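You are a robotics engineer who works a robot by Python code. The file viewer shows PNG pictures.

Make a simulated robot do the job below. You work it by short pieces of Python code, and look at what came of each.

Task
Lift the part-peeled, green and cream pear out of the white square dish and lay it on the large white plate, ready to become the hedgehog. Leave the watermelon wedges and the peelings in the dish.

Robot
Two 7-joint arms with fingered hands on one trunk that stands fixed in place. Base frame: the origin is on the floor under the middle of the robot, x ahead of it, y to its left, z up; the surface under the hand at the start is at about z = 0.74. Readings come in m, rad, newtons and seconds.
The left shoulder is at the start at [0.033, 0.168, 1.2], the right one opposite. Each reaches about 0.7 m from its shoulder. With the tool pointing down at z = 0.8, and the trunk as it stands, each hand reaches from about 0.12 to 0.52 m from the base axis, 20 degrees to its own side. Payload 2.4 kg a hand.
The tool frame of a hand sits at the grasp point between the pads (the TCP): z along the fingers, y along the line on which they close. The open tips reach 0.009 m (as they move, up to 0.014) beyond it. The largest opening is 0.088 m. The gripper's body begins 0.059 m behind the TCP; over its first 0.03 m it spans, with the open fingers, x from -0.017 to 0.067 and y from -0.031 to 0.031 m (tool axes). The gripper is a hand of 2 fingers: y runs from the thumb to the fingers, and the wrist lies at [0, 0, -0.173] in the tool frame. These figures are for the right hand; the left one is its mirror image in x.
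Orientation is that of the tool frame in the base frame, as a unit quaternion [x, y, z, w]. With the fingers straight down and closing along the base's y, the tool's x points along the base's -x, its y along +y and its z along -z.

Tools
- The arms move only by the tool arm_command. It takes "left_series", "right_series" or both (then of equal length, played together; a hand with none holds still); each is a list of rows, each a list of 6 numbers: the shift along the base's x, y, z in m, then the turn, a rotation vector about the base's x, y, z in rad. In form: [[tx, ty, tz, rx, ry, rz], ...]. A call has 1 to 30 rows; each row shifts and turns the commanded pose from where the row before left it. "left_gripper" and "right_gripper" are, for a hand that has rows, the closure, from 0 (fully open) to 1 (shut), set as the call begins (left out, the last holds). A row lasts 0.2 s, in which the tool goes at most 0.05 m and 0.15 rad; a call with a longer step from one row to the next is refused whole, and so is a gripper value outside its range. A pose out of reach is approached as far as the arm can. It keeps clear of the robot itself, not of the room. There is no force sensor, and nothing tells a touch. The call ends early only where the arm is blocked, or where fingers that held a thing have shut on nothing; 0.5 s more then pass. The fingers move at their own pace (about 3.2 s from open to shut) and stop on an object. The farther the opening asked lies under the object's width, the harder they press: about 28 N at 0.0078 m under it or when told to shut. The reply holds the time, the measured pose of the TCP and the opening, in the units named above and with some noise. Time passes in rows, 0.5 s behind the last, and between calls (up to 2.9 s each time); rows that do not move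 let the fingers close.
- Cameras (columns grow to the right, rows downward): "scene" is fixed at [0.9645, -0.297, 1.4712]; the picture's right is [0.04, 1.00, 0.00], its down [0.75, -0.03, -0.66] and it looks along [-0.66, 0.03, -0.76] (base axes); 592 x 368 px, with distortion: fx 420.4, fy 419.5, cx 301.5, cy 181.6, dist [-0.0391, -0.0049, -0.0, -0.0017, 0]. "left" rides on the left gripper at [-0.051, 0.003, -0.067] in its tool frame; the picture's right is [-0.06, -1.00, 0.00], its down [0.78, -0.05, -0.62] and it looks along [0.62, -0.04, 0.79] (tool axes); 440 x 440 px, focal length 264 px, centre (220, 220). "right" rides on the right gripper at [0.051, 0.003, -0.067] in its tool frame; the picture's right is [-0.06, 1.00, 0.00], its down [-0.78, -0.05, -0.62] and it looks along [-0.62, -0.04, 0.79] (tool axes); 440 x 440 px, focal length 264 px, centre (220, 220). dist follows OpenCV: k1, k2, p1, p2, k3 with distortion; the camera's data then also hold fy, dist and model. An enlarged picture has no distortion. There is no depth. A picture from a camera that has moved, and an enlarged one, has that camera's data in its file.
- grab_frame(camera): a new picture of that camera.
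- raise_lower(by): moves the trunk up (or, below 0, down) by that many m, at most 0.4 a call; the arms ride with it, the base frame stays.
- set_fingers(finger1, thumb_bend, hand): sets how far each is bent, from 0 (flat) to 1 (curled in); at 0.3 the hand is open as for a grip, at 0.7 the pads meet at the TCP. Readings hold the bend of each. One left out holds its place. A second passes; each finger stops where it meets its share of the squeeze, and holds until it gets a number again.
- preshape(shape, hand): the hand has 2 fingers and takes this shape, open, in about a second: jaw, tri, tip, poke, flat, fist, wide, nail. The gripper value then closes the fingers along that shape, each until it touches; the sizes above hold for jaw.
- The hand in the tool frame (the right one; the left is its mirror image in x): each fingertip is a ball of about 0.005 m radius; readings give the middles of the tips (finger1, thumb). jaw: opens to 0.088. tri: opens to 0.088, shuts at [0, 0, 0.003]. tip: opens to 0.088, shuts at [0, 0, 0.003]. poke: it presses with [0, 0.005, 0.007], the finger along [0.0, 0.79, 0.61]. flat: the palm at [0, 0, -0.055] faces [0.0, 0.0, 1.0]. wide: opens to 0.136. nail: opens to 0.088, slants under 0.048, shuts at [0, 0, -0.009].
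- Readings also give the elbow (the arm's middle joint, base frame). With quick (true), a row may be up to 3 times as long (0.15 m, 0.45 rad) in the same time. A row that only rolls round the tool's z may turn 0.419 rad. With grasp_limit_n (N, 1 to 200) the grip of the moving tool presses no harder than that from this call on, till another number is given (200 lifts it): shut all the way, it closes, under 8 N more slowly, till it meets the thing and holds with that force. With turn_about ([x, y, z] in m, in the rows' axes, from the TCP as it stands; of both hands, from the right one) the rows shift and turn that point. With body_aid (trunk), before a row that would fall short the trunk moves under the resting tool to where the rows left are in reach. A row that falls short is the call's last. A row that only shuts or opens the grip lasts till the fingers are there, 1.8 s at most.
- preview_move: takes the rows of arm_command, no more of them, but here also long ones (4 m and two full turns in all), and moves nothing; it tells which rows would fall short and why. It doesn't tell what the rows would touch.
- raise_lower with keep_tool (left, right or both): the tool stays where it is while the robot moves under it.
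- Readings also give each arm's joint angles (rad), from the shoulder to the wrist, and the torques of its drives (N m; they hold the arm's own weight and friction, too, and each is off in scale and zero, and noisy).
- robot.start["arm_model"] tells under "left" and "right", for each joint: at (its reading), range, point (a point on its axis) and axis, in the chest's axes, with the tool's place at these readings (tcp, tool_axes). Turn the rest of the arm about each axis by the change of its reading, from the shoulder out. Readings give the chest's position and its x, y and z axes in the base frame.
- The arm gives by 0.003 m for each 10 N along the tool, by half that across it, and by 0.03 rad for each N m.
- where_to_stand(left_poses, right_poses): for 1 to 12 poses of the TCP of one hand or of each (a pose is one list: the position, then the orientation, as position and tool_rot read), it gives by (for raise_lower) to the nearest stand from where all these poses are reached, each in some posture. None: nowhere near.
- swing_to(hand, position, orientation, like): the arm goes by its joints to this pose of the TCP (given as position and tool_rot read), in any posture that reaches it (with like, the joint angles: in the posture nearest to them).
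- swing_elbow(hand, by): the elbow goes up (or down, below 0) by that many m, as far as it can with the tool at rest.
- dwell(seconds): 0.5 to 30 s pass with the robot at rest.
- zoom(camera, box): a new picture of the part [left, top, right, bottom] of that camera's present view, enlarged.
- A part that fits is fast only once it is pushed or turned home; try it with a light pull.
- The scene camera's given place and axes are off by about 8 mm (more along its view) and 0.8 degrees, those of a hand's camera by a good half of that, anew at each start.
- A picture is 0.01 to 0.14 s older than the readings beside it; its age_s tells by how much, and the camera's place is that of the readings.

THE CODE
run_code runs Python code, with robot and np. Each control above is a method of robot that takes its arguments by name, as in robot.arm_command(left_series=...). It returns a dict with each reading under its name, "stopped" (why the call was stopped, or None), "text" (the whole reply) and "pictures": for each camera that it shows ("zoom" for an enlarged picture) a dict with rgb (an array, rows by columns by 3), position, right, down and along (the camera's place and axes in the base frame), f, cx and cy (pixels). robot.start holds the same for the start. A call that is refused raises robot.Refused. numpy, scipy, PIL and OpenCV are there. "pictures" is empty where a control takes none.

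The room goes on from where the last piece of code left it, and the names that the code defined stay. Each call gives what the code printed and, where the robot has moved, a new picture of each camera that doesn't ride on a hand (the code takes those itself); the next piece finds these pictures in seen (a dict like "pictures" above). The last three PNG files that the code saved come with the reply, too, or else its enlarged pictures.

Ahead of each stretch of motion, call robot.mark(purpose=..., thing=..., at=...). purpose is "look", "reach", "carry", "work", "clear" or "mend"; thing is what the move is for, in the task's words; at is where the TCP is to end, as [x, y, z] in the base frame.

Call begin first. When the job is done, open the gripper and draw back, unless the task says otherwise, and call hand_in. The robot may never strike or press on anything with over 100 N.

Request:
begin()

```text
The code runs in /workdir/runs/start0.
time: 0.0
left_position: [0.3544, -0.0507, 1.0567]
left_tool_rot: [0.0, 1.0, 0.001, -0.001]
left_finger_gap: 0.0879
left_shape: jaw
left_bend: [0.3, 0.3]
left_fingertips: [[0.0004, 0.0492, 0.0036], [0.0001, -0.0499, 0.003]]
left_joint angles: [1.319, 0.119, -1.107, 1.695, 1.293, -2.012, 3.011]
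left_joint torques: [9.81, -0.46, 3.82, 0.73, 0.03, 0.0, -0.08]
left_elbow: [0.2979, 0.1758, 1.1298]
right_position: [0.2489, -0.2898, 0.967]
right_tool_rot: [0.0, 1.0, 0.0, -0.001]
right_finger_gap: 0.088
right_shape: jaw
right_bend: [0.3, 0.3]
right_fingertips: [[0.0005, 0.0489, 0.0039], [-0.0002, -0.0491, 0.0023]]
right_joint angles: [0.113, 1.648, -0.367, 2.347, 1.407, -1.3, -0.789]
right_joint torques: [3.52, 4.7, 2.84, 0.46, 0.07, -0.05, 0.05]
right_elbow: [0.0568, -0.4401, 1.2108]
trunk travel left (down, up): [-0.429, 0.421]
chest position: [0.0159, -0.0018, 1.2016]
chest axes: [[0.9985, -0.0003, -0.0548], [0.0004, 1.0, 0.0016], [0.0548, -0.0016, 0.9985]]
at 0 s; pictures: scene
```

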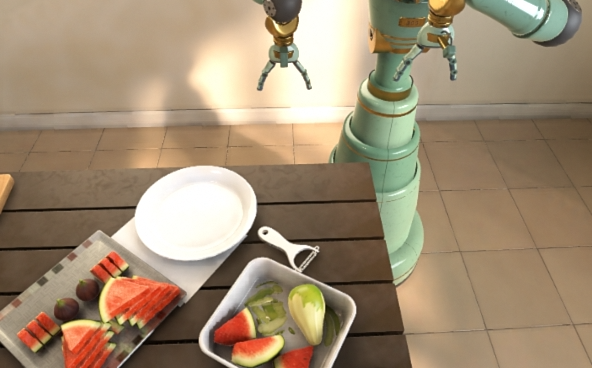

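```python
from PIL import Image
def save(p,n): Image.fromarray(p['rgb']).save(n)
def cam(p): return {k:v for k,v in p.items() if k!='rgb'}
print(robot.start.keys())
print(robot.start['arm_model'])
z=robot.zoom(camera='scene',box=[190,240,370,368]); zp=z['pictures']['zoom']; save(zp,'z1.png'); print(cam(zp), zp['rgb'].shape)
l=robot.grab_frame(camera='left')['pictures']['left']; save(l,'l0.png'); print(cam(l))
r=robot.grab_frame(camera='right')['pictures']['right']; save(r,'r0.png'); print(cam(r))
print(cam(robot.start['pictures']['scene']))
```

```text
dict_keys(['stopped', 'text', 'time', 'left_position', 'left_tool_rot', 'left_finger_gap', 'left_shape', 'left_bend', 'left_fingertips', 'left_joint angles', 'left_joint torques', 'left_elbow', 'right_position', 'right_tool_rot', 'right_finger_gap', 'right_shape', 'right_bend', 'right_fingertips', 'right_joint angles', 'right_joint torques', 'right_elbow', 'trunk travel left (down, up)', 'chest position', 'chest axes', 'pictures', 'arm_model'])
{'left': {'at': [1.31929, 0.11903, -1.10724, 1.69471, 1.29346, -2.01306, 3.01157], 'range': [[-1.15192, 2.96706], [-0.40143, 2.56563], [-2.56563, 2.56563], [0.03491, 2.51327], [-2.86234, 2.86234], [-2.00713, 2.00713], [-3.00197, 3.00197]], 'point': [[0.0165, 0.1057, 0.0001], [0.0166, 0.1698, 0.0], [0.0946, 0.1794, -0.0199], [0.2826, 0.1773, -0.0549], [0.317, 0.1061, -0.0254], [0.3326, -0.0459, 0.0486], [0.3357, -0.046, -0.0063]], 'axis': [[-0.0001, -1.0, 0.0016], [0.2461, 0.0016, 0.9692], [-0.9624, -0.1182, 0.2445], [-0.1687, -0.4454, -0.8793], [-0.0923, 0.8953, -0.4358], [-0.99, -0.1293, -0.0559], [-0.0567, 0.0022, 0.9984]], 'slides': [False, False, False, False, False, False, False], 'tcp': [0.3424, -0.0463, -0.1242], 'tool_axes': [[-0.9984, 0.0004, -0.0567], [0.0006, 1.0, -0.0022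], [0.0567, -0.0022, -0.9984]]}, 'right': {'at': [0.11257, 1.64777, -0.36617, 2.34799, 1.40674, -1.3001, -0.78854], 'range': [[-1.15192, 2.96706], [-0.40143, 2.56563], [-2.56563, 2.56563], [0.03491, 2.51327], [-2.86234, 2.86234], [-2.00713, 2.00713], [-3.00197, 3.00197]], 'point': [[0.0165, -0.1018, 0.0004], [0.0165, -0.1659, 0.0005], [0.0158, -0.2467, 0.0069], [0.0407, -0.4362, 0.0148], [0.1149, -0.402, -0.0068], [0.2331, -0.2868, -0.046], [0.2362, -0.2869, -0.1009]], 'axis': [[-0.0001, -1.0, 0.0016], [-0.9933, -0.0001, -0.1152], [-0.0089, -0.9969, 0.078], [0.2484, 0.0733, 0.9659], [0.6968, 0.6791, -0.2307], [0.7044, -0.7086, 0.0418], [0.0561, -0.0031, -0.9984]], 'slides': [False, False, False, False, False, False, False], 'tcp': [0.2428, -0.2873, -0.2188], 'tool_axes': [[-0.9984, -0.0011, -0.0561], [-0.001, 1.0, -0.0031], [0.0561, -0.0031, -0.9984]]}}
{'position': array([ 0.9645, -0.297 ,  1.4712]), 'right': array([0.0412, 0.9992, 0.    ]), 'down': array([ 0.7543, -0.0311, -0.6557]), 'along': array([-0.6552,  0.027 , -0.755 ]), 'f': 1205.6, 'cx': 357.7, 'cy': -168.1, 'age_s': 0.025} (373, 592, 3)
{'position': array([ 0.4066, -0.0456,  1.1231]), 'right': array([ 0.0605, -0.9981, -0.0019]), 'down': array([-0.7836, -0.0486,  0.6194]), 'along': array([-0.6184, -0.0359, -0.7851]), 'f': 263.7, 'cx': 220.0, 'cy': 220.0, 'age_s': 0.045}
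{'position': array([ 0.1993, -0.2875,  1.0342]), 'right': array([ 6.040e-02,  9.981e-01, -1.000e-04]), 'down': array([ 0.7843, -0.0474,  0.6186]), 'along': array([ 0.6175, -0.0374, -0.7856]), 'f': 263.7, 'cx': 220.0, 'cy': 220.0, 'age_s': 0.025}
{'position': array([ 0.9645, -0.297 ,  1.4712]), 'right': array([0.0412, 0.9992, 0.    ]), 'down': array([ 0.7543, -0.0311, -0.6557]), 'along': array([-0.6552,  0.027 , -0.755 ]), 'f': 420.4, 'cx': 301.5, 'cy': 181.6, 'fy': 419.5, 'dist': array([-0.0391, -0.0049, -0.    , -0.0017,  0.    ]), 'model': 'radial', 'age_s': 0.025}
at 0 s; pictures: z1.png, l0.png, r0.png
```

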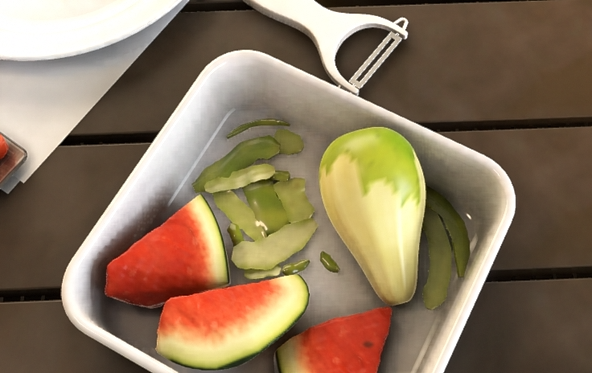

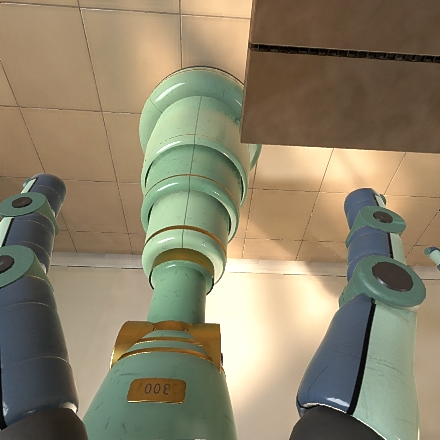

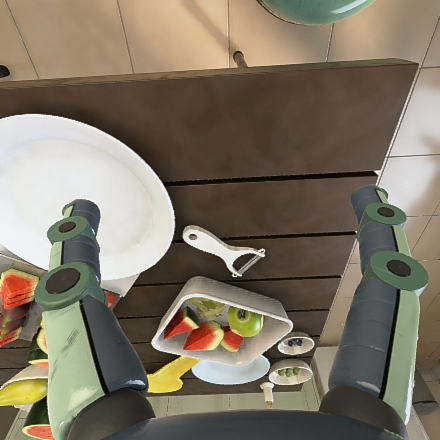

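```python
zr=robot.zoom(camera='right',box=[140,255,310,385])['pictures']['zoom']; save(zr,'zr.png'); print(cam(zr), zr['rgb'].shape)
zs=robot.zoom(camera='scene',box=[260,270,360,360])['pictures']['zoom']; save(zs,'zs.png'); print(cam(zs), zs['rgb'].shape)
zpl=robot.zoom(camera='scene',box=[100,150,330,300])['pictures']['zoom']; save(zpl,'zpl.png'); print(cam(zpl), zpl['rgb'].shape)
```

```text
{'position': array([ 0.1993, -0.2875,  1.0342]), 'right': array([ 6.040e-02,  9.981e-01, -1.000e-04]), 'down': array([ 0.7843, -0.0474,  0.6186]), 'along': array([ 0.6175, -0.0374, -0.7856]), 'f': 682.4, 'cx': 207.1, 'cy': -38.8, 'age_s': 0.025} (440, 440, 3)
{'position': array([ 0.9645, -0.297 ,  1.4712]), 'right': array([0.0412, 0.9992, 0.    ]), 'down': array([ 0.7543, -0.0311, -0.6557]), 'along': array([-0.6552,  0.027 , -0.755 ]), 'f': 1712.6, 'cx': 260.2, 'cy': -361.6, 'age_s': 0.025} (373, 592, 3)
{'position': array([ 0.9645, -0.297 ,  1.4712]), 'right': array([0.0412, 0.9992, 0.    ]), 'down': array([ 0.7543, -0.0311, -0.6557]), 'along': array([-0.6552,  0.027 , -0.755 ]), 'f': 1032.9, 'cx': 510.7, 'cy': 78.3, 'age_s': 0.025} (373, 592, 3)
at 0 s; pictures: zr.png, zs.png, zpl.png
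```

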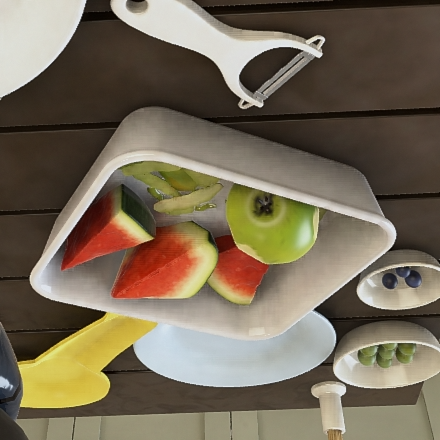

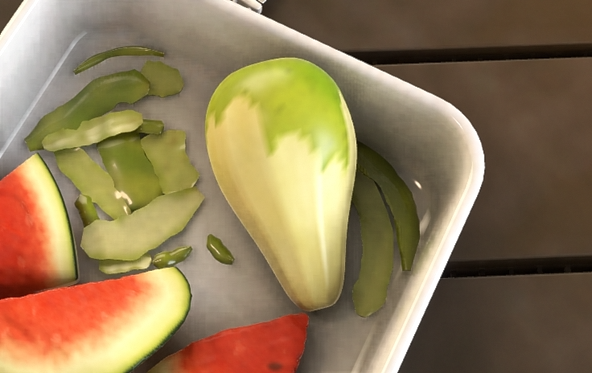

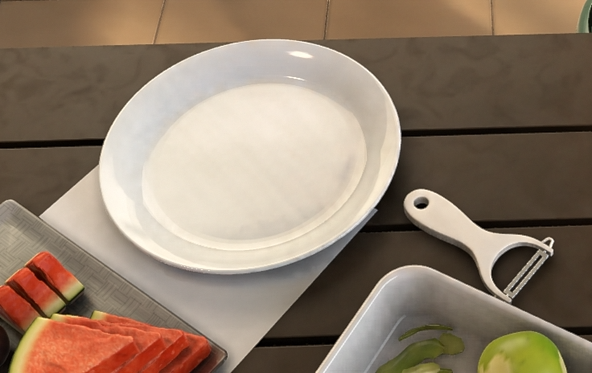

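```python
import cv2
np.set_printoptions(precision=4,suppress=True)
def ray(p,u,v):
    if 'dist' in p:
        K=np.array([[p['f'],0,p['cx']],[0,p['fy'],p['cy']],[0,0,1]])
        x,y=cv2.undistortPoints(np.array([[[u,v]]],float),K,np.array(p['dist']))[0,0]
    else:
        x=(u-p['cx'])/p['f']; y=(v-p['cy'])/p['f']
    d=np.array(p['along'])+x*np.array(p['right'])+y*np.array(p['down'])
    return np.array(p['position']),d/np.linalg.norm(d)
def onz(p,u,v,z):
    o,d=ray(p,u,v); return o+d*(z-o[2])/d[2]
def tri(*obs):
    A=np.zeros((3,3));b=np.zeros(3);rs=[]
    for p,u,v in obs:
        o,d=ray(p,u,v);M=np.eye(3)-np.outer(d,d);A+=M;b+=M@o;rs.append((o,M))
    X=np.linalg.solve(A,b)
    return X,[round(float(np.linalg.norm(M@(X-o))),4) for o,M in rs]
def proj(p,X):
    X=np.atleast_2d(X)-p['position'];z=X@p['along']
    return np.stack([p['cx']+p['f']*(X@p['right'])/z,p['cy']+p['f']*(X@p['down'])/z],-1)
print('hole',tri((zpl,421,203),(zr,136,5)))
print('peeler tip',tri((zpl,550,241),(zr,319,39)))
print('peeler tip2',tri((zp,352,93),(zr,245,105)))
sc=robot.start['pictures']['scene']
print('table corner',tri((sc,369,163),(r,419,64),(l,242,143)))
print('dish corner near',tri((zp,235,52),(zr,125,154)))
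print('dish corner left',tri((zp,511,185),(zr,393,230)))
print('dish corner right',tri((zp,65,295),(zr,33,283)))
print('pear bulb',tri((zs,281,135),(zr,272,214)))
print('melon tip',tri((zp,107,266),(zr,68,240)))
for n,(u,v) in dict(l=(100,170),r=(401,130),t=(275,40),b=(220,274)).items(): print(n,onz(zpl,u,v,0.765))
print(onz(zpl,255,165,0.745))
print(onz(zs,317,305,0.76),onz(zs,317,305,0.78),onz(zs,281,135,0.78))
zr2=robot.zoom(camera='right',box=[0,100,200,300])['pictures']['zoom']; save(zr2,'zr2.png'); print(cam(zr2))
zr3=robot.zoom(camera='right',box=[205,280,285,360])['pictures']['zoom']; save(zr3,'zr3.png'); print(cam(zr3))
```

```text
hole (array([ 0.4644, -0.3492,  0.7355]), [0.0038, 0.0038])
peeler tip (array([ 0.5028, -0.2408,  0.7312]), [0.0044, 0.0044])
peeler tip2 (array([ 0.5599, -0.284 ,  0.7336]), [0.0002, 0.0002])
table corner (array([ 0.2515, -0.0922,  0.7206]), [0.0099, 0.0063, 0.0056])
dish corner near (array([ 0.5503, -0.3602,  0.7765]), [0.0006, 0.0006])
dish corner left (array([ 0.6487, -0.1876,  0.7755]), [0.0029, 0.0029])
dish corner right (array([ 0.706 , -0.4526,  0.777 ]), [0.0012, 0.0012])
pear bulb (array([ 0.6392, -0.2714,  0.7662]), [0.0031, 0.0031])
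melon tip (array([ 0.6831, -0.4294,  0.7567]), [0.0059, 0.0059])
l [ 0.4394 -0.621   0.765 ]
r [ 0.4071 -0.3693  0.765 ]
t [ 0.2951 -0.4902  0.765 ]
b [ 0.5437 -0.5059  0.765 ]
[ 0.4247 -0.4969  0.745 ]
[ 0.7109 -0.2632  0.76  ] [ 0.718  -0.2641  0.78  ] [ 0.6457 -0.275   0.78  ]
{'position': array([ 0.1993, -0.2875,  1.0342]), 'right': array([ 0.0604,  0.9981, -0.0001]), 'down': array([ 0.7843, -0.0474,  0.6186]), 'along': array([ 0.6175, -0.0374, -0.7856]), 'f': 580.0, 'cx': 484.0, 'cy': 264.0, 'age_s': 0.025}
{'position': array([ 0.1993, -0.2875,  1.0342]), 'right': array([ 0.0604,  0.9981, -0.0001]), 'down': array([ 0.7843, -0.0474,  0.6186]), 'along': array([ 0.6175, -0.0374, -0.7856]), 'f': 1450.1, 'cx': 82.5, 'cy': -330.0, 'age_s': 0.025}
at 0 s; pictures: zr2.png, zr3.png
```

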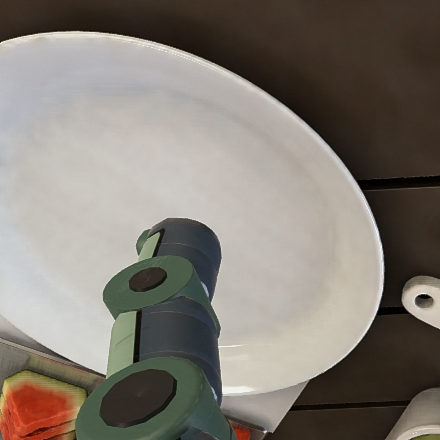

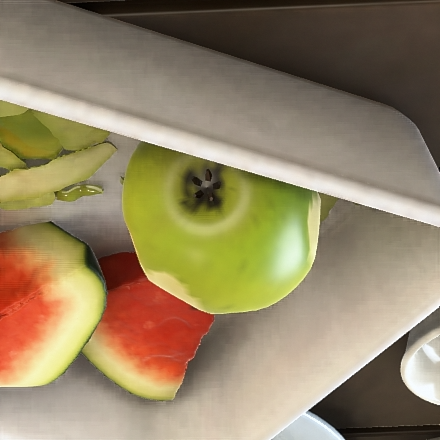

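```python
from scipy.spatial.transform import Rotation as Rot
R0=Rot.from_quat([0,1,0,0])
def ori(yaw,tilt,flip=False):
    R=Rot.from_euler('z',yaw,degrees=True)*Rot.from_euler('y',-tilt,degrees=True)*R0
    if flip: R=R*Rot.from_euler('z',180,degrees=True)
    return R
def pose(p,R): return [float(x) for x in list(p)+list(R.as_quat())]
for tilt in [0,10,15,20,30,40]:
    R=ori(6,tilt)
    ps=[pose([0.643,-0.272,0.77],R),pose([0.63,-0.272,0.87],R),pose([0.42,-0.497,0.775],R),pose([0.42,-0.497,0.87],R)]
    try:
        w=robot.where_to_stand(right_poses=ps); print(tilt,R.as_matrix()[:,2],w['text'])
    except robot.Refused as e: print(tilt,e)
```

```text
0 [ 0.  0. -1.] by: None
10 [ 0.1727  0.0182 -0.9848] by: None
15 [ 0.2574  0.0271 -0.9659] by: None
20 [ 0.3401  0.0358 -0.9397] by: None
30 [ 0.4973  0.0523 -0.866 ] by: -0.3
40 [ 0.6393  0.0672 -0.766 ] by: -0.3
at 0 s; pictures: scene
```

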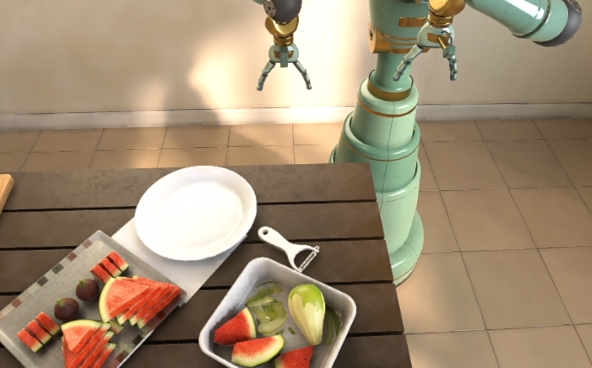

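```python
for flip in [False,True]:
  for tilt in [0,10,15,20,25,30,35,40,45,50,60]:
    R=ori(6,tilt,flip)
    out=[]
    for ps in ([pose([0.643,-0.272,0.77],R)],[pose([0.643,-0.272,0.77],R),pose([0.62,-0.272,0.86],R),pose([0.42,-0.497,0.775],R),pose([0.42,-0.497,0.86],R)]):
        w=robot.where_to_stand(right_poses=ps); out.append(w['text'])
    print(flip,tilt,out)
```

```text
False 0 ['by: None', 'by: None']
False 10 ['by: None', 'by: None']
False 15 ['by: None', 'by: None']
False 20 ['by: None', 'by: None']
False 25 ['by: -0.4', 'by: None']
False 30 ['by: -0.4', 'by: -0.3']
False 35 ['by: -0.4', 'by: -0.3']
False 40 ['by: -0.4', 'by: -0.3']
False 45 ['by: -0.4', 'by: -0.3']
False 50 ['by: -0.4', 'by: -0.3']
False 60 ['by: -0.4', 'by: -0.4']
True 0 ['by: None', 'by: None']
True 10 ['by: None', 'by: None']
True 15 ['by: None', 'by: None']
True 20 ['by: None', 'by: None']
True 25 ['by: -0.4', 'by: None']
True 30 ['by: -0.4', 'by: -0.3']
True 35 ['by: -0.4', 'by: -0.3']
True 40 ['by: -0.4', 'by: -0.3']
True 45 ['by: -0.4', 'by: -0.3']
True 50 ['by: -0.4', 'by: -0.3']
True 60 ['by: -0.4', 'by: -0.4']
at 0 s; pictures: scene
```

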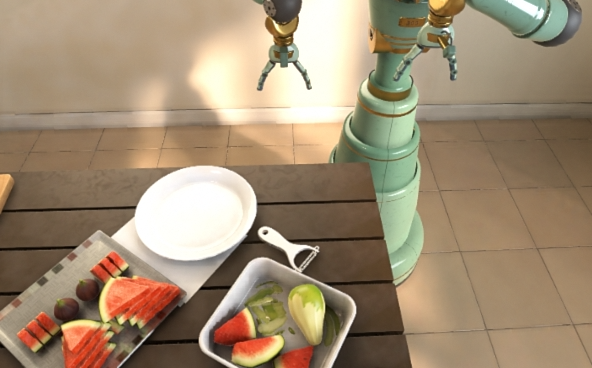

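```python
R=ori(0,45); zt=R.as_matrix()[:,2]
for wz in [1.4,1.3,1.2,1.1,1.0,0.92,0.8,0.7]:
    lo,hi=0.4,0.8; last=None
    for i in range(8):
        m=(lo+hi)/2
        w=robot.where_to_stand(right_poses=[pose(np.array([m,-0.168,wz])+0.173*zt,R)])
        if w['by'] is None: hi=m
        else: lo=m; last=w['by']
    print(wz,round(lo,3),last)
s=robot.start
p0=np.array(s['right_position']);Rr=Rot.from_quat(s['right_tool_rot'])
for tilt in [25,30,35,40,45]:
    R=ori(-5,tilt)
    row=list(np.array([0.643,-0.272,0.77])-p0)+list((R*Rr.inv()).as_rotvec())
    print(tilt,robot.preview_move(right_series=[[float(x) for x in row]])['text'])
```

```text
1.4 0.517 0.2
1.3 0.522 0.1
1.2 0.53 0.0
1.1 0.545 -0.2
1.0 0.567 -0.3
0.92 0.586 -0.4
0.8 0.603 -0.4
0.7 0.594 -0.4
25 right hand would fall short: row 1 (row 1: the arm is stretched; short by 0.102 m and 0.105 rad; the last pose is in reach with the trunk moved by -0.2 m; with body_aid the robot looks for a place from which the rows are in reach)
right fingertips at the last pose, as now bent (base frame): [[0.648, -0.223, 0.767], [0.639, -0.321, 0.768]]
30 right hand would fall short: row 1 (row 1: the arm is stretched; short by 0.091 m and 0.105 rad; the last pose is in reach with the trunk moved by -0.3 m; with body_aid the robot looks for a place from which the rows are in reach)
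right fingertips at the last pose, as now bent (base frame): [[0.649, -0.223, 0.767], [0.64, -0.321, 0.768]]
35 right hand would fall short: row 1 (row 1: the arm is stretched; short by 0.082 m and 0.122 rad; the last pose is in reach with the trunk moved by -0.25 m; with body_aid the robot looks for a place from which the rows are in reach)
right fingertips at the last pose, as now bent (base frame): [[0.649, -0.223, 0.767], [0.64, -0.321, 0.768]]
40 right hand would fall short: row 1 (row 1: the arm is stretched; short by 0.074 m and 0.105 rad; the last pose is in reach with the trunk moved by -0.25 m; with body_aid the robot looks for a place from which the rows are in reach)
right fingertips at the last pose, as now bent (base frame): [[0.649, -0.223, 0.767], [0.64, -0.321, 0.768]]
45 right hand would fall short: row 1 (row 1: the arm is stretched; short by 0.068 m and 0.122 rad; the last pose is in reach with the trunk moved by -0.2 m; with body_aid the robot looks for a place from which the rows are in reach)
right fingertips at the last pose, as now bent (base frame): [[0.649, -0.223, 0.768], [0.64, -0.321, 0.768]]
at 0 s; pictures: scene
```

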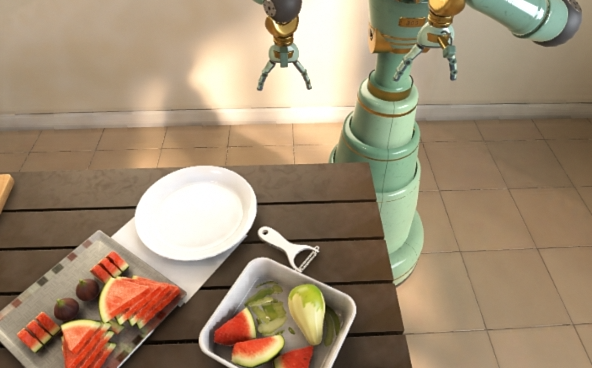

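```python
def tips(s,h):
    R=Rot.from_quat(s[h+'_tool_rot']); return np.array(s[h+'_position'])+R.apply(np.array(s[h+'_fingertips']))
def draw(p,pts,n=None,scale=1,col=(255,0,0),im=None):
    if im is None: im=cv2.resize(p['rgb'].copy(),None,fx=scale,fy=scale,interpolation=cv2.INTER_CUBIC)
    for u,v in proj(p,pts): cv2.drawMarker(im,(int(round(u*scale)),int(round(v*scale))),col,cv2.MARKER_CROSS,8,1)
    if n: Image.fromarray(im).save(n)
    return im
za=robot.zoom(camera='scene',box=[240,30,340,105])['pictures']['zoom']
zb=robot.zoom(camera='scene',box=[380,20,480,95])['pictures']['zoom']
a=draw(za,tips(s,'right')); b=draw(zb,tips(s,'left'))
Image.fromarray(np.vstack([a,b])).save('tips.png')
print(proj(za,tips(s,'right')),proj(zb,tips(s,'left')),za['f'])
draw(r,tips(s,'right'),'rt.png',2); print(proj(r,tips(s,'right'))*2)
from scipy.optimize import least_squares
AM=robot.start['arm_model']
def fk(h,q,cp,ca):
    m=AM[h];Rm=np.eye(3);t=np.zeros(3);pts=[]
    for i in range(7):
        p=np.array(m['point'][i]);ax=np.array(m['axis'][i]);ax/=np.linalg.norm(ax)
        pts.append(Rm@p+t)
        Ri=Rot.from_rotvec(ax*(q[i]-m['at'][i])).as_matrix()
        t=t+Rm@(p-Ri@p);Rm=Rm@Ri
    C=np.array(ca).T
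    return C@(Rm@np.array(m['tcp'])+t)+cp, C@Rm@np.array(m['tool_axes']).T, (C@np.array(pts).T).T+cp
def ik(h,p,R,q0,cp,ca):
    rg=np.array(AM[h]['range'])
    def f(q):
        P,M,_=fk(h,q,cp,ca)
        return np.r_[(P-p)*10,(Rot.from_matrix(M)*R.inv()).as_rotvec(),0.01*(q-q0)]
    o=least_squares(f,np.clip(q0,rg[:,0]+1e-3,rg[:,1]-1e-3),bounds=(rg[:,0],rg[:,1]))
    return o.x,np.linalg.norm(o.fun[:6])
print(fk('right',s['right_joint angles'],s['chest position'],s['chest axes'])[0])
cp2=np.array([0.052,-0.0018,0.953]);ca2=Rot.from_euler('y',0.18).as_matrix().T
q,e=ik('left',np.array(s['left_position'])-[0,0,.25],R0,np.array(s['left_joint angles']),cp2,ca2);print(q,e,fk('left',q,cp2,ca2)[2][3])
print('swing worst',fk('left',s['left_joint angles'],cp2,ca2)[0])
q=np.array(s['right_joint angles'])
for p,R in [([0.45,-0.28,0.93],ori(0,12)),([0.59,-0.27,0.86],ori(-5,30)),([0.643,-0.272,0.77],ori(-5,30)),([0.63,-0.272,0.86],ori(-5,30)),([0.52,-0.39,0.86],ori(-15,30)),([0.42,-0.497,0.775],ori(-25,30))]:
    q,e=ik('right',np.array(p),R,q,cp2,ca2);print(q,round(e,4),fk('right',q,cp2,ca2)[2][3])
print(onz(l,242,143,0.735),onz(l,252,0,0.735))
```

```text
[[416.2029 246.1449]
 [178.6178 249.7321]] [[425.0716 245.1129]
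 [149.4695 251.2757]] 2065.8
[[749.116  391.9766]
 [148.1838 430.9227]]
[ 0.2463 -0.2891  0.9693]
[ 1.41    0.1347 -1.1046  1.8053  1.3441 -2.0071  3.002 ] 0.1308537718244405 [0.3282 0.1798 0.8717]
swing worst [ 0.3667 -0.0483  0.7695]
[-0.2848  2.3117  0.5092  1.6547  2.1306 -1.2602 -1.149 ] 0.0003 [ 0.1756 -0.3579  1.1123]
[-0.7383  2.5352  0.5677  1.2834  2.0198 -0.7677 -1.0588] 0.0 [ 0.2653 -0.3094  1.0729]
[-1.1519  2.5656  0.8335  0.9758  1.8586 -0.6614 -1.1109] 0.0878 [ 0.3037 -0.2978  0.9896]
[-1.0016  2.5656  0.9303  0.9373  1.8963 -0.9549 -1.1904] 0.0001 [ 0.2953 -0.2963  1.0267]
[-0.7054  2.0362  0.8103  1.4683  1.592  -1.0275 -0.9828] 0.0002 [ 0.1879 -0.4002  1.0246]
[-0.7174  1.5543  0.8114  1.6043  1.2978 -1.0257 -1.0293] 0.0001 [ 0.0924 -0.4384  0.9458]
[ 0.2521 -0.0878  0.735 ] [ 0.4193 -0.0803  0.735 ]
at 0 s; pictures: tips.png, rt.png
```

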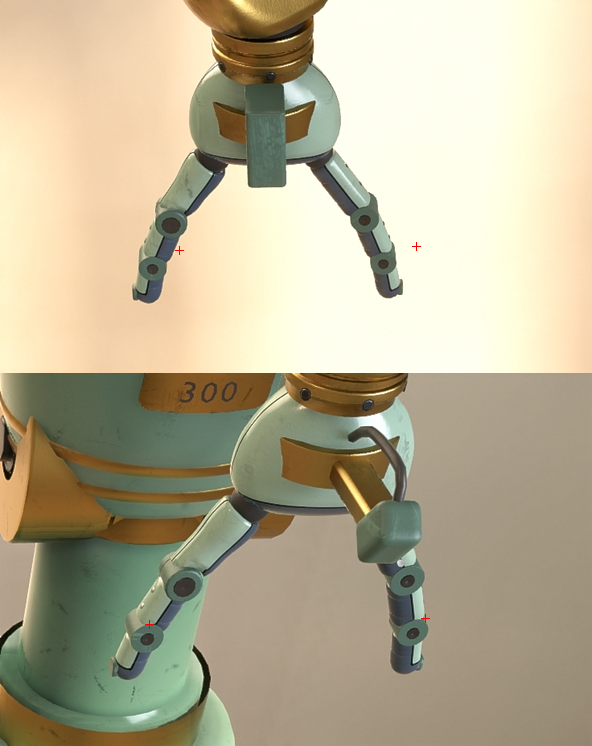

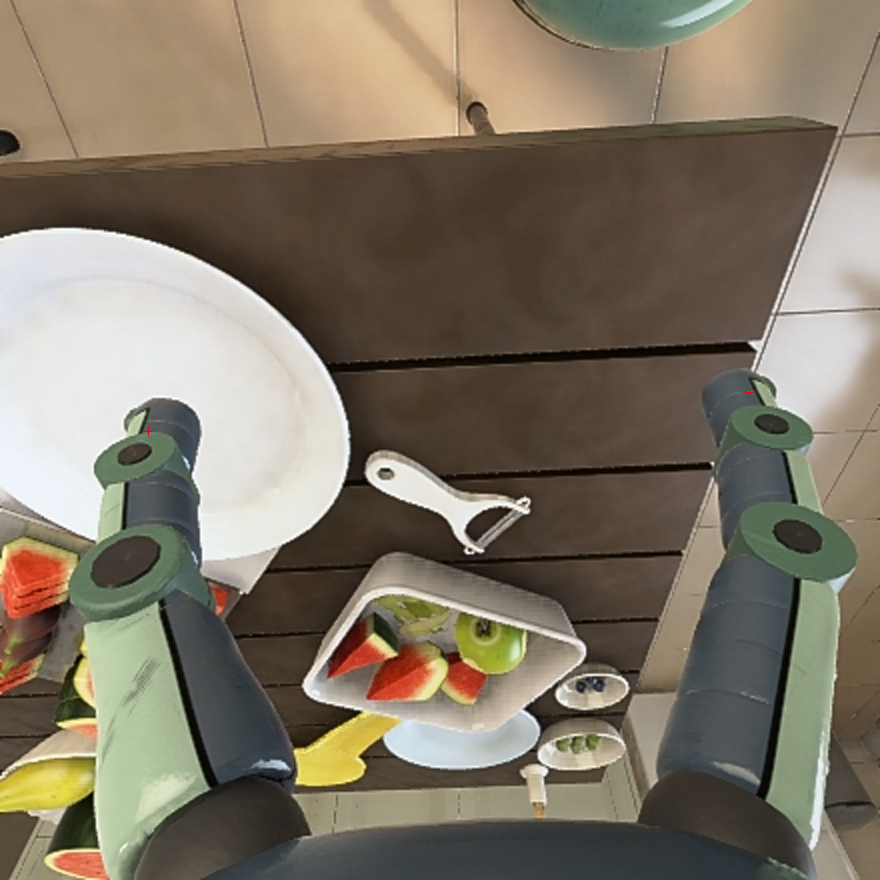

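```python
def corr(p,x):
    # x: shift (cam axes) and rotation (cam axes)
    A=np.array([p['right'],p['down'],p['along']]).T
    B=A@Rot.from_rotvec(x[3:]).as_matrix()
    q=dict(p);q['position']=np.array(p['position'])+A@x[:3];q['right'],q['down'],q['along']=B.T
    return q
def aerr(p,u,v,X):
    o,d=ray(p,u,v);e=(X-o)/np.linalg.norm(X-o);return e-d
tr,tl=tips(s,'right'),tips(s,'left')
known=[('s',za,389,290,tr[0],.0012),('s',za,149,293,tr[1],.0012),('s',zb,403,291,tl[0],.0015),('s',zb,130,295,tl[1],.0015),
       ('r',r,367.5,199,tr[0],.012),('r',r,82.5,214,tr[1],.012)]
lm={'hole':[('s',zpl,421,203),('r',r,193,236.5)],
    'ptip':[('s',zp,401,22),('r',zr,319,39)],
    'ptip2':[('s',zp,352,93),('r',zr,245,105)],
    'corner':[('s',sc,369,163),('r',r,419,64),('l',l,242,143)]}
def ba(known,lm):
    names=list(lm);X0=[tri(*[o[1:] for o in lm[n]])[0] for n in names]
    idx={'s':0,'r':6,'l':12}
    sig=np.r_[[.006,.006,.01],[.011]*3,[.003,.003,.005],[.006]*3,[.003,.003,.005],[.006]*3]
    def f(x):
        res=[x[:18]/sig]
        for c,p,u,v,X,sg in known: res.append(aerr(corr(p,x[idx[c]:idx[c]+6]),u,v,X)/sg)
        for i,n in enumerate(names):
            for c,p,u,v in lm[n]: res.append(aerr(corr(p,x[idx[c]:idx[c]+6]),u,v,x[18+3*i:21+3*i])/(0.002 if c=='s' else 0.004))
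        return np.concatenate(res)
    o=least_squares(f,np.r_[np.zeros(18),np.ravel(X0)],x_scale=0.01)
    print('cost',o.cost,o.x[:18].reshape(3,6))
    for i,n in enumerate(names): print(n,o.x[18+3*i:21+3*i])
    return o.x[:6],o.x[6:12]
xs,xr=ba(known,lm)
S=lambda p:corr(p,xs); H=lambda p:corr(p,xr)
print('pear bulb',tri((S(zs),281,135),(H(zr3),221,215)))
print('dish corner near',tri((S(zp),235,52),(H(zr),125,154)))
print('dish corner left',tri((S(zp),511,185),(H(zr),393,230)))
print('dish corner right',tri((S(zp),65,295),(H(zr),33,283)))
row=list(np.array([0.555,-0.265,0.885])-p0)+list((ori(-5,28)*Rr.inv()).as_rotvec())
pv=robot.preview_move(right_series=[[float(x) for x in row]]);print(pv)
```

```text
cost 10.047027386365613 [[-0.0016 -0.0096  0.0091  0.0117  0.0133  0.0058]
 [-0.0005  0.     -0.0046  0.0001  0.0063 -0.0023]
 [ 0.0011  0.002   0.0013 -0.0034  0.0017  0.0008]]
hole [ 0.4497 -0.3408  0.7517]
ptip [ 0.4887 -0.2368  0.7461]
ptip2 [ 0.5443 -0.278   0.748 ]
corner [ 0.2478 -0.0903  0.7356]
pear bulb (array([ 0.6236, -0.2664,  0.7805]), [0.0006, 0.0006])
dish corner near (array([ 0.5339, -0.3526,  0.79  ]), [0.0017, 0.0017])
dish corner left (array([ 0.6332, -0.1842,  0.7869]), [0.0002, 0.0002])
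dish corner right (array([ 0.6868, -0.4435,  0.7888]), [0.001, 0.001])
{'stopped': None, 'text': 'every row is in reach\nright fingertips at the last pose, as now bent (base frame): [[0.56, -0.216, 0.882], [0.552, -0.314, 0.883]]', 'every row is in reach': '', 'right fingertips at the last pose, as now bent (base frame)': [[0.56, -0.216, 0.882], [0.552, -0.314, 0.883]], 'pictures': {}}
at 0 s; pictures: scene
```

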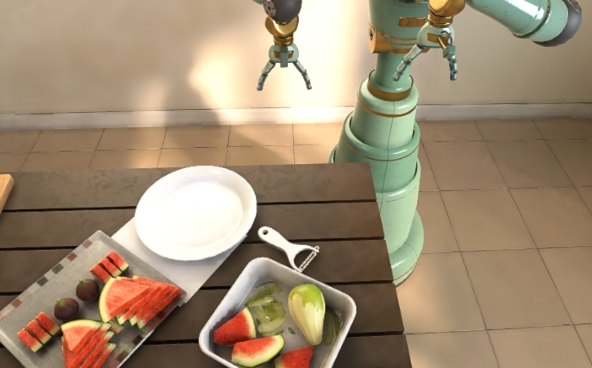

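```python
from scipy.spatial.transform import Slerp
cur_p=p0.copy();cur_R=Rr
def ease(t): return t*t*(3-2*t)
def rows_path(P,Rs,p,R):
    rows=[]
    for pi,Ri in zip(P,Rs):
        rows.append([float(x) for x in list(pi-p)+list((Ri*R.inv()).as_rotvec())]);p,R=pi,Ri
    return rows
def line(p,R,n):
    t=ease(np.arange(1,n+1)/n);sl=Slerp([0,1],Rot.concatenate([cur_R,R]))
    return rows_path([cur_p+(np.array(p)-cur_p)*k for k in t],[sl(min(k,1)) for k in t],cur_p,cur_R)
tp=np.array([0.562,-0.260,0.895]);tR=ori(-5,26)
rows=line(tp,tR,12)
pv=robot.preview_move(right_series=rows);print(pv['text'])
if 'every row' in pv['text']:
    robot.mark(purpose='reach',thing='part-peeled pear',at=[0.63,-0.266,0.777])
    s1=robot.arm_command(right_series=rows,right_gripper=0);print(s1['text'])
    cur_p,cur_R=tp,tR
    r1=robot.grab_frame(camera='right')['pictures']['right'];draw(H(r1),[[0.6236,-0.2664,0.7805]],'r1.png',2)
```

```text
every row is in reach
right fingertips at the last pose, as now bent (base frame): [[0.567, -0.211, 0.892], [0.559, -0.309, 0.893]]
time: 3.4
left_position: [0.3547, -0.0508, 1.057]
left_tool_rot: [0.001, 1.0, 0.001, -0.001]
left_finger_gap: 0.0879
left_shape: jaw
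left_bend: [0.3, 0.3]
left_fingertips: [[0.0004, 0.0492, 0.0036], [0.0001, -0.0499, 0.003]]
left_joint angles: [1.321, 0.115, -1.108, 1.695, 1.295, -2.016, 3.016]
left_joint torques: [9.67, -0.69, 3.73, 0.86, 0.05, 0.04, -0.04]
left_elbow: [0.2944, 0.1749, 1.1314]
right_position: [0.5599, -0.262, 0.896]
right_tool_rot: [0.04, 0.974, -0.011, 0.223]
right_finger_gap: 0.088
right_shape: jaw
right_bend: [0.3, 0.3]
right_fingertips: [[0.0005, 0.0489, 0.0039], [0.0006, -0.05, 0.0028]]
right_joint angles: [0.92, 0.517, -0.67, 1.037, 0.667, -1.194, -1.25]
right_joint torques: [10.47, 1.66, 2.12, 1.88, 0.06, 0.07, 0.06]
right_elbow: [0.236, -0.286, 1.059]
right joints allow a turn about the tool's z of: [5.061, -1.92]
trunk travel left (down, up): [-0.429, 0.421]
chest position: [0.017, -0.0013, 1.2001]
chest axes: [[0.9984, 0.0001, -0.0558], [0.0, 1.0, 0.0011], [0.0558, -0.0011, 0.9984]]
at 3 s; pictures: scene, r1.png
```

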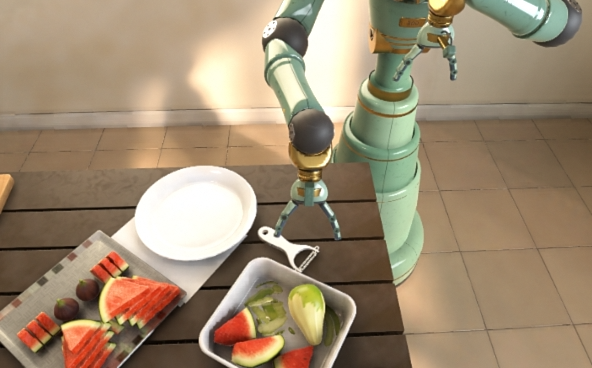

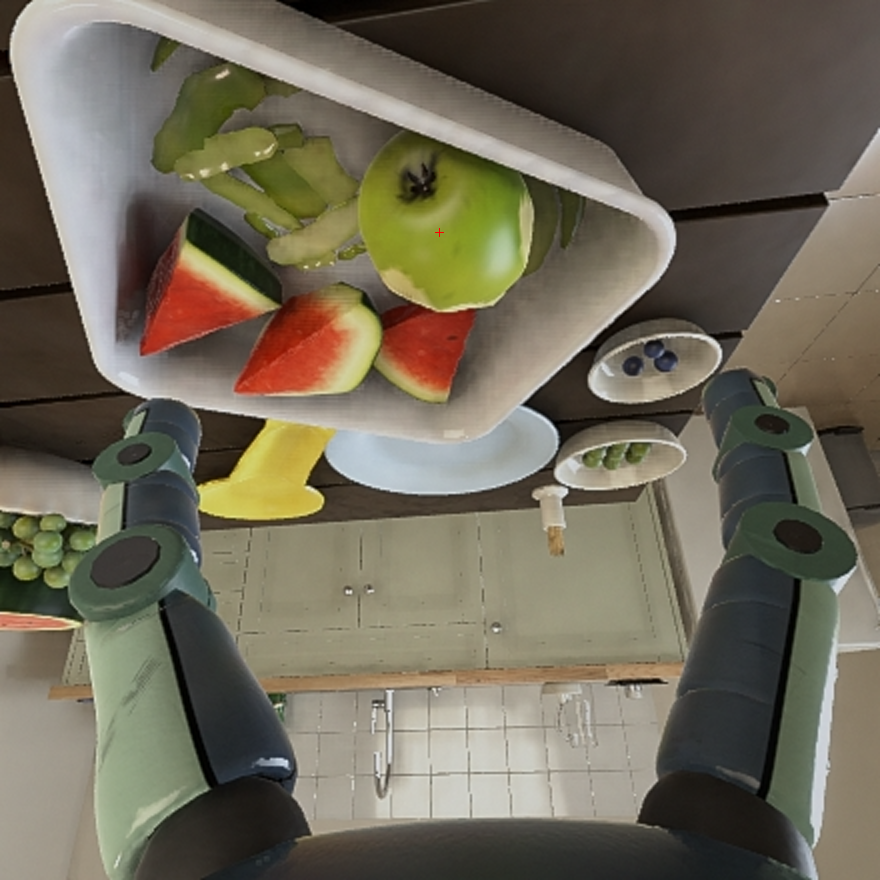

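```python
zc=robot.zoom(camera='scene',box=[250,190,370,280])['pictures']['zoom']
t1=tips(s1,'right');draw(S(zc),t1,'zc.png',2);print(proj(S(zc),t1))
zd=robot.zoom(camera='right',box=[150,30,350,230])['pictures']['zoom'];draw(H(zd),[[0.6236,-0.2664,0.7805]],'zd.png',2)
ze=robot.zoom(camera='scene',box=[195,250,365,368])['pictures']['zoom'];draw(S(ze),[[0.6236,-0.2664,0.7805]],'ze.png',2)
print(cam(r1),cam(zd))
```

```text
[[410.4803 198.6256]
 [163.1877 188.841 ]]
{'position': array([ 0.4861, -0.2509,  0.9328]), 'right': array([0.137 , 0.9903, 0.0224]), 'down': array([ 0.4286, -0.0797,  0.9   ]), 'along': array([ 0.8931, -0.1137, -0.4354]), 'f': 263.7, 'cx': 220.0, 'cy': 220.0, 'age_s': 0.051} {'position': array([ 0.4861, -0.2509,  0.9328]), 'right': array([0.137 , 0.9903, 0.0224]), 'down': array([ 0.4286, -0.0797,  0.9   ]), 'along': array([ 0.8931, -0.1137, -0.4354]), 'f': 580.0, 'cx': 154.0, 'cy': 418.0, 'age_s': 0.051}
at 3 s; pictures: zc.png, zd.png, ze.png
```

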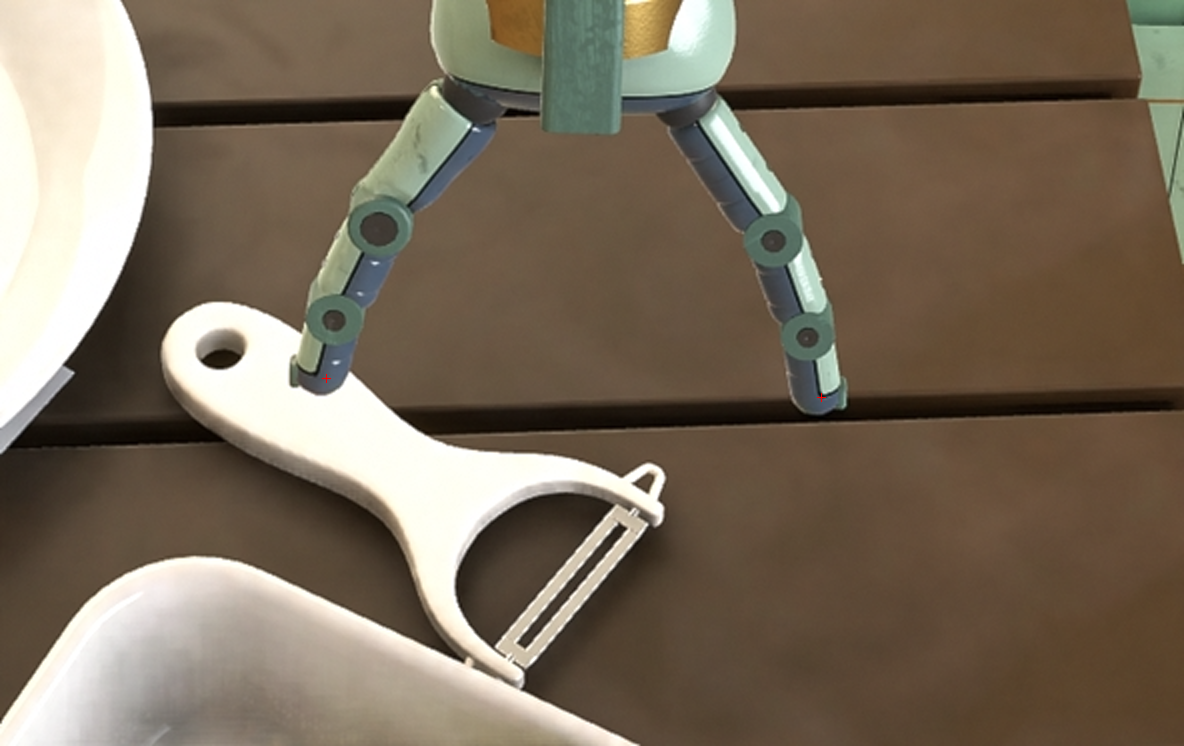

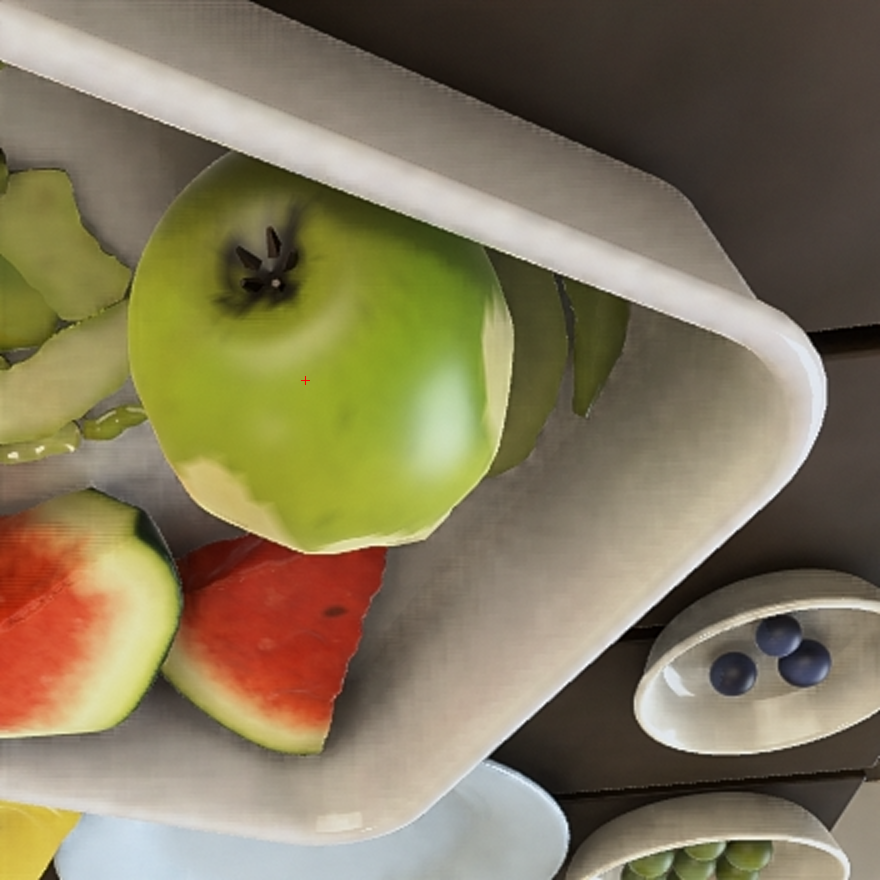

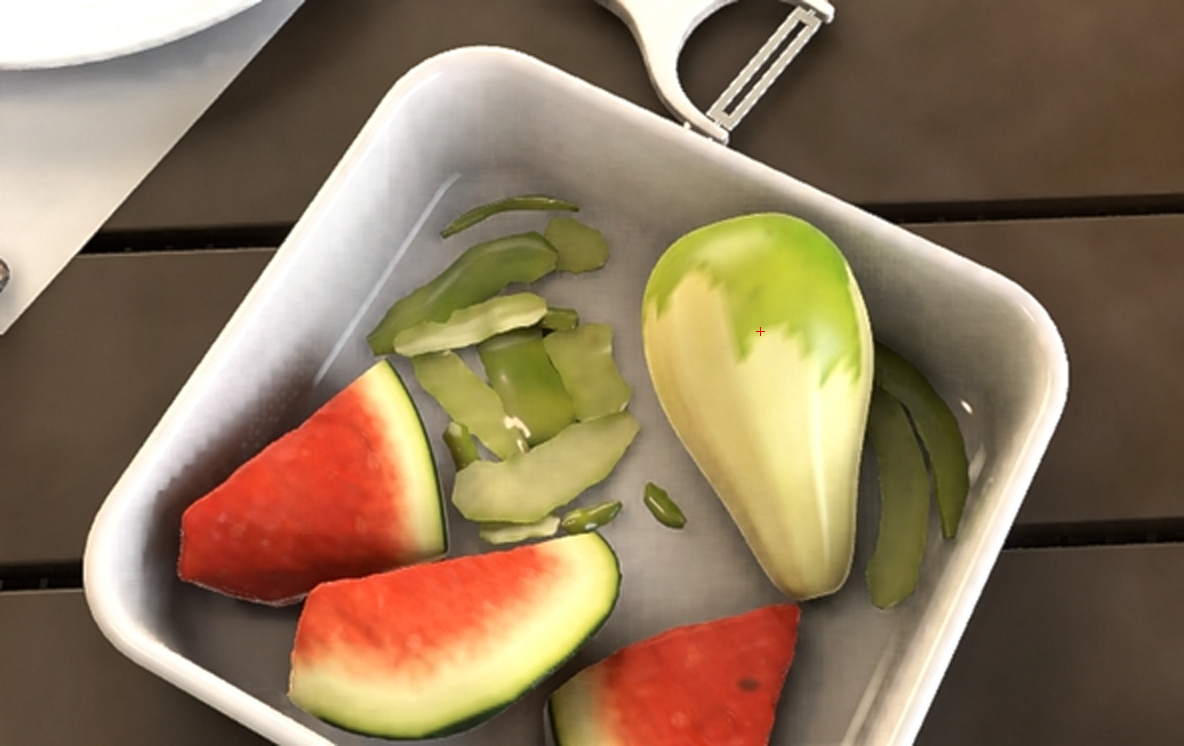

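```python
known2=known+[('s',zc,408,195.5,t1[0],.0015),('s',zc,161.5,185.5,t1[1],.0015)]
lm2=dict(lm)
lm2['seed']=[('s',ze,374,342.5),('r',zd,168,305.5)]
lm2['calyx']=[('r',zr3,205,186),('r',zd,134,135)]
lm2['peeltip']=[('s',ze,474,269),('r',zd,291,208)]
lm2['melcorner']=[('s',ze,193,180.5),('r',r1,95,104),('r',zr,122,185)]
lm2['berry']=[('r',zr,390,281),('r',zd,366.5,337)]
lm2['peelend']=[('s',ze,198,173),('r',r1,88,85)]
xs,xr=ba(known2,lm2)
print('pear bulb',tri((S(zs),281,135),(H(zr3),221,215),(H(zd),160,176)))
# rim line (near wall): centre of the bead
def plane(p,a,b):
    o,d1=ray(p,*a);_,d2=ray(p,*b);n=np.cross(d1,d2);n/=np.linalg.norm(n);return n,n@o
n1,c1=plane(S(ze),(280,36),(495,138));n2,c2=plane(H(zd),(0,15),(370,160))
for y in [-0.34,-0.30,-0.265,-0.23,-0.215,-0.2]:
    xz=np.linalg.solve([[n1[0],n1[2]],[n2[0],n2[2]]],[c1-n1[1]*y,c2-n2[1]*y]);print('rim',xz[0].round(4),y,xz[1].round(4))
for u,v in [(321,160),(436,178),(385,107),(403,299),(350,228),(430,235),(380,275),(427,272)]:
    print((u,v),onz(S(ze),u,v,0.778),onz(S(ze),u,v,0.765))
# plate rim
ps=[(99,175),(108,135),(140,88),(200,52),(275,39),(340,53),(385,88),(401,130),(390,185),(350,232),(290,263),(220,274),(160,260),(115,222)]
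pr=[(5,41),(75,31),(160,45),(250,85),(320,145),(365,205),(384,275),(370,330),(330,372),(270,392)]
def fp(x):
    res=[]
    for p,L in ((S(zpl),ps),(H(zr2),pr)):
        for u,v in L:
            X=onz(p,u,v,x[2])[:2]-x[:2];th=np.arctan2(X[1],X[0]);res.append(np.linalg.norm(X)-x[3]-x[4]*np.cos(2*th)-x[5]*np.sin(2*th))
    return res
o=least_squares(fp,[0.41,-0.49,0.77,0.12,0,0]);print('plate',o.x,np.std(o.fun))
for z in [0.74,0.745,0.75,0.755,0.76]:
    print(z,np.mean([onz(S(zpl),u,v,z) for u,v in [(142,180),(367,150),(272,83),(232,250)]],0))
```

```text
cost 15.31503375143425 [[ 0.0005 -0.0072  0.0076  0.0134  0.0116  0.0011]
 [-0.0013  0.0003 -0.0058  0.0015  0.0072 -0.0086]
 [ 0.0008  0.0024  0.0017 -0.0041  0.0012  0.0007]]
hole [ 0.4505 -0.3407  0.7508]
ptip [ 0.4892 -0.236   0.745 ]
ptip2 [ 0.5452 -0.2771  0.747 ]
corner [ 0.2461 -0.09    0.7338]
seed [ 0.7145 -0.2718  0.7601]
calyx [ 0.5966 -0.2697  0.7863]
peeltip [ 0.6725 -0.2135  0.7463]
melcorner [ 0.6186 -0.3696  0.7552]
berry [ 0.775  -0.1621  0.75  ]
peelend [ 0.6083 -0.37    0.7461]
pear bulb (array([ 0.6231, -0.2649,  0.7779]), [0.0008, 0.0023, 0.0025])
rim 0.5323 -0.34 0.7892
rim 0.5556 -0.3 0.7886
rim 0.5761 -0.265 0.7882
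rim 0.5965 -0.23 0.7877
rim 0.6053 -0.215 0.7875
rim 0.6141 -0.2 0.7873
(321, 160) [ 0.619  -0.2976  0.778 ] [ 0.6127 -0.2976  0.765 ]
(436, 178) [ 0.6327 -0.2335  0.778 ] [ 0.6266 -0.2323  0.765 ]
(385, 107) [ 0.5877 -0.2594  0.778 ] [ 0.5808 -0.2587  0.765 ]
(403, 299) [ 0.699  -0.2567  0.778 ] [ 0.6942 -0.256   0.765 ]
(350, 228) [ 0.6593 -0.2829  0.778 ] [ 0.6538 -0.2827  0.765 ]
(430, 235) [ 0.6652 -0.2396  0.778 ] [ 0.6598 -0.2386  0.765 ]
(380, 275) [ 0.6858 -0.2681  0.778 ] [ 0.6807 -0.2675  0.765 ]
(427, 272) [ 0.6853 -0.2429  0.778 ] [ 0.6803 -0.2419  0.765 ]
plate [ 0.3942 -0.4856  0.7662  0.1275  0.0002  0.0011] 0.0006761651555968946
0.74 [ 0.3937 -0.4882  0.74  ]
0.745 [ 0.3975 -0.4869  0.745 ]
0.75 [ 0.4013 -0.4856  0.75  ]
0.755 [ 0.4052 -0.4842  0.755 ]
0.76 [ 0.409  -0.4829  0.76  ]
at 3 s; pictures: none, as the robot has not moved
```

```python
G=np.array([0.631,-0.2648,0.775]);GR=ori(-3,25)
robot.mark(purpose='reach',thing='part-peeled pear',at=[float(x) for x in G])
s2=robot.raise_lower(by=-0.23,keep_tool='right');print(s2['text'])
r2=robot.grab_frame(camera='right')['pictures']['right'];draw(H(r2),[[0.6231,-0.2649,0.7779],[0.5966,-0.2697,0.7863]],'r2.png',2)
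print(robot.preview_move(right_series=[[0,0,0,0,0,0]])['text'])
print(robot.preview_move(right_series=line(G,GR,10))['text'])
```

```text
time: 7.4
left_position: [0.3658, -0.0507, 0.7869]
left_tool_rot: [0.001, 0.998, 0.0, -0.059]
left_finger_gap: 0.0879
left_shape: jaw
left_bend: [0.3, 0.3]
left_fingertips: [[0.0004, 0.0492, 0.0036], [0.0001, -0.0499, 0.003]]
left_joint angles: [1.332, 0.119, -1.108, 1.714, 1.295, -2.016, 3.026]
left_joint torques: [9.18, -0.69, 2.96, 0.68, -0.02, 0.11, -0.08]
left_elbow: [0.3146, 0.1776, 0.8672]
right_position: [0.5604, -0.2603, 0.8964]
right_tool_rot: [0.04, 0.973, -0.012, 0.225]
right_finger_gap: 0.088
right_shape: jaw
right_bend: [0.3, 0.3]
right_fingertips: [[0.0005, 0.0489, 0.0039], [0.0006, -0.05, 0.0028]]
right_joint angles: [1.395, 0.627, -0.548, 1.41, 0.803, -1.847, -1.169]
right_joint torques: [10.49, 0.73, 2.23, 1.28, -0.03, 0.16, 0.05]
right_elbow: [0.2845, -0.3173, 0.91]
trunk travel left (down, up): [-0.199, 0.651]
chest position: [0.0512, -0.0018, 0.9705]
chest axes: [[0.9818, 0.0002, -0.1901], [0.0, 1.0, 0.0011], [0.1901, -0.0011, 0.9818]]
the left hand was carried 0.011 m aside
every row is in reach
right fingertips at the last pose, as now bent (base frame): [[0.567, -0.211, 0.892], [0.558, -0.31, 0.893]]
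every row is in reach
right fingertips at the last pose, as now bent (base frame): [[0.634, -0.216, 0.772], [0.629, -0.315, 0.773]]
at 7 s; pictures: scene, r2.png
```

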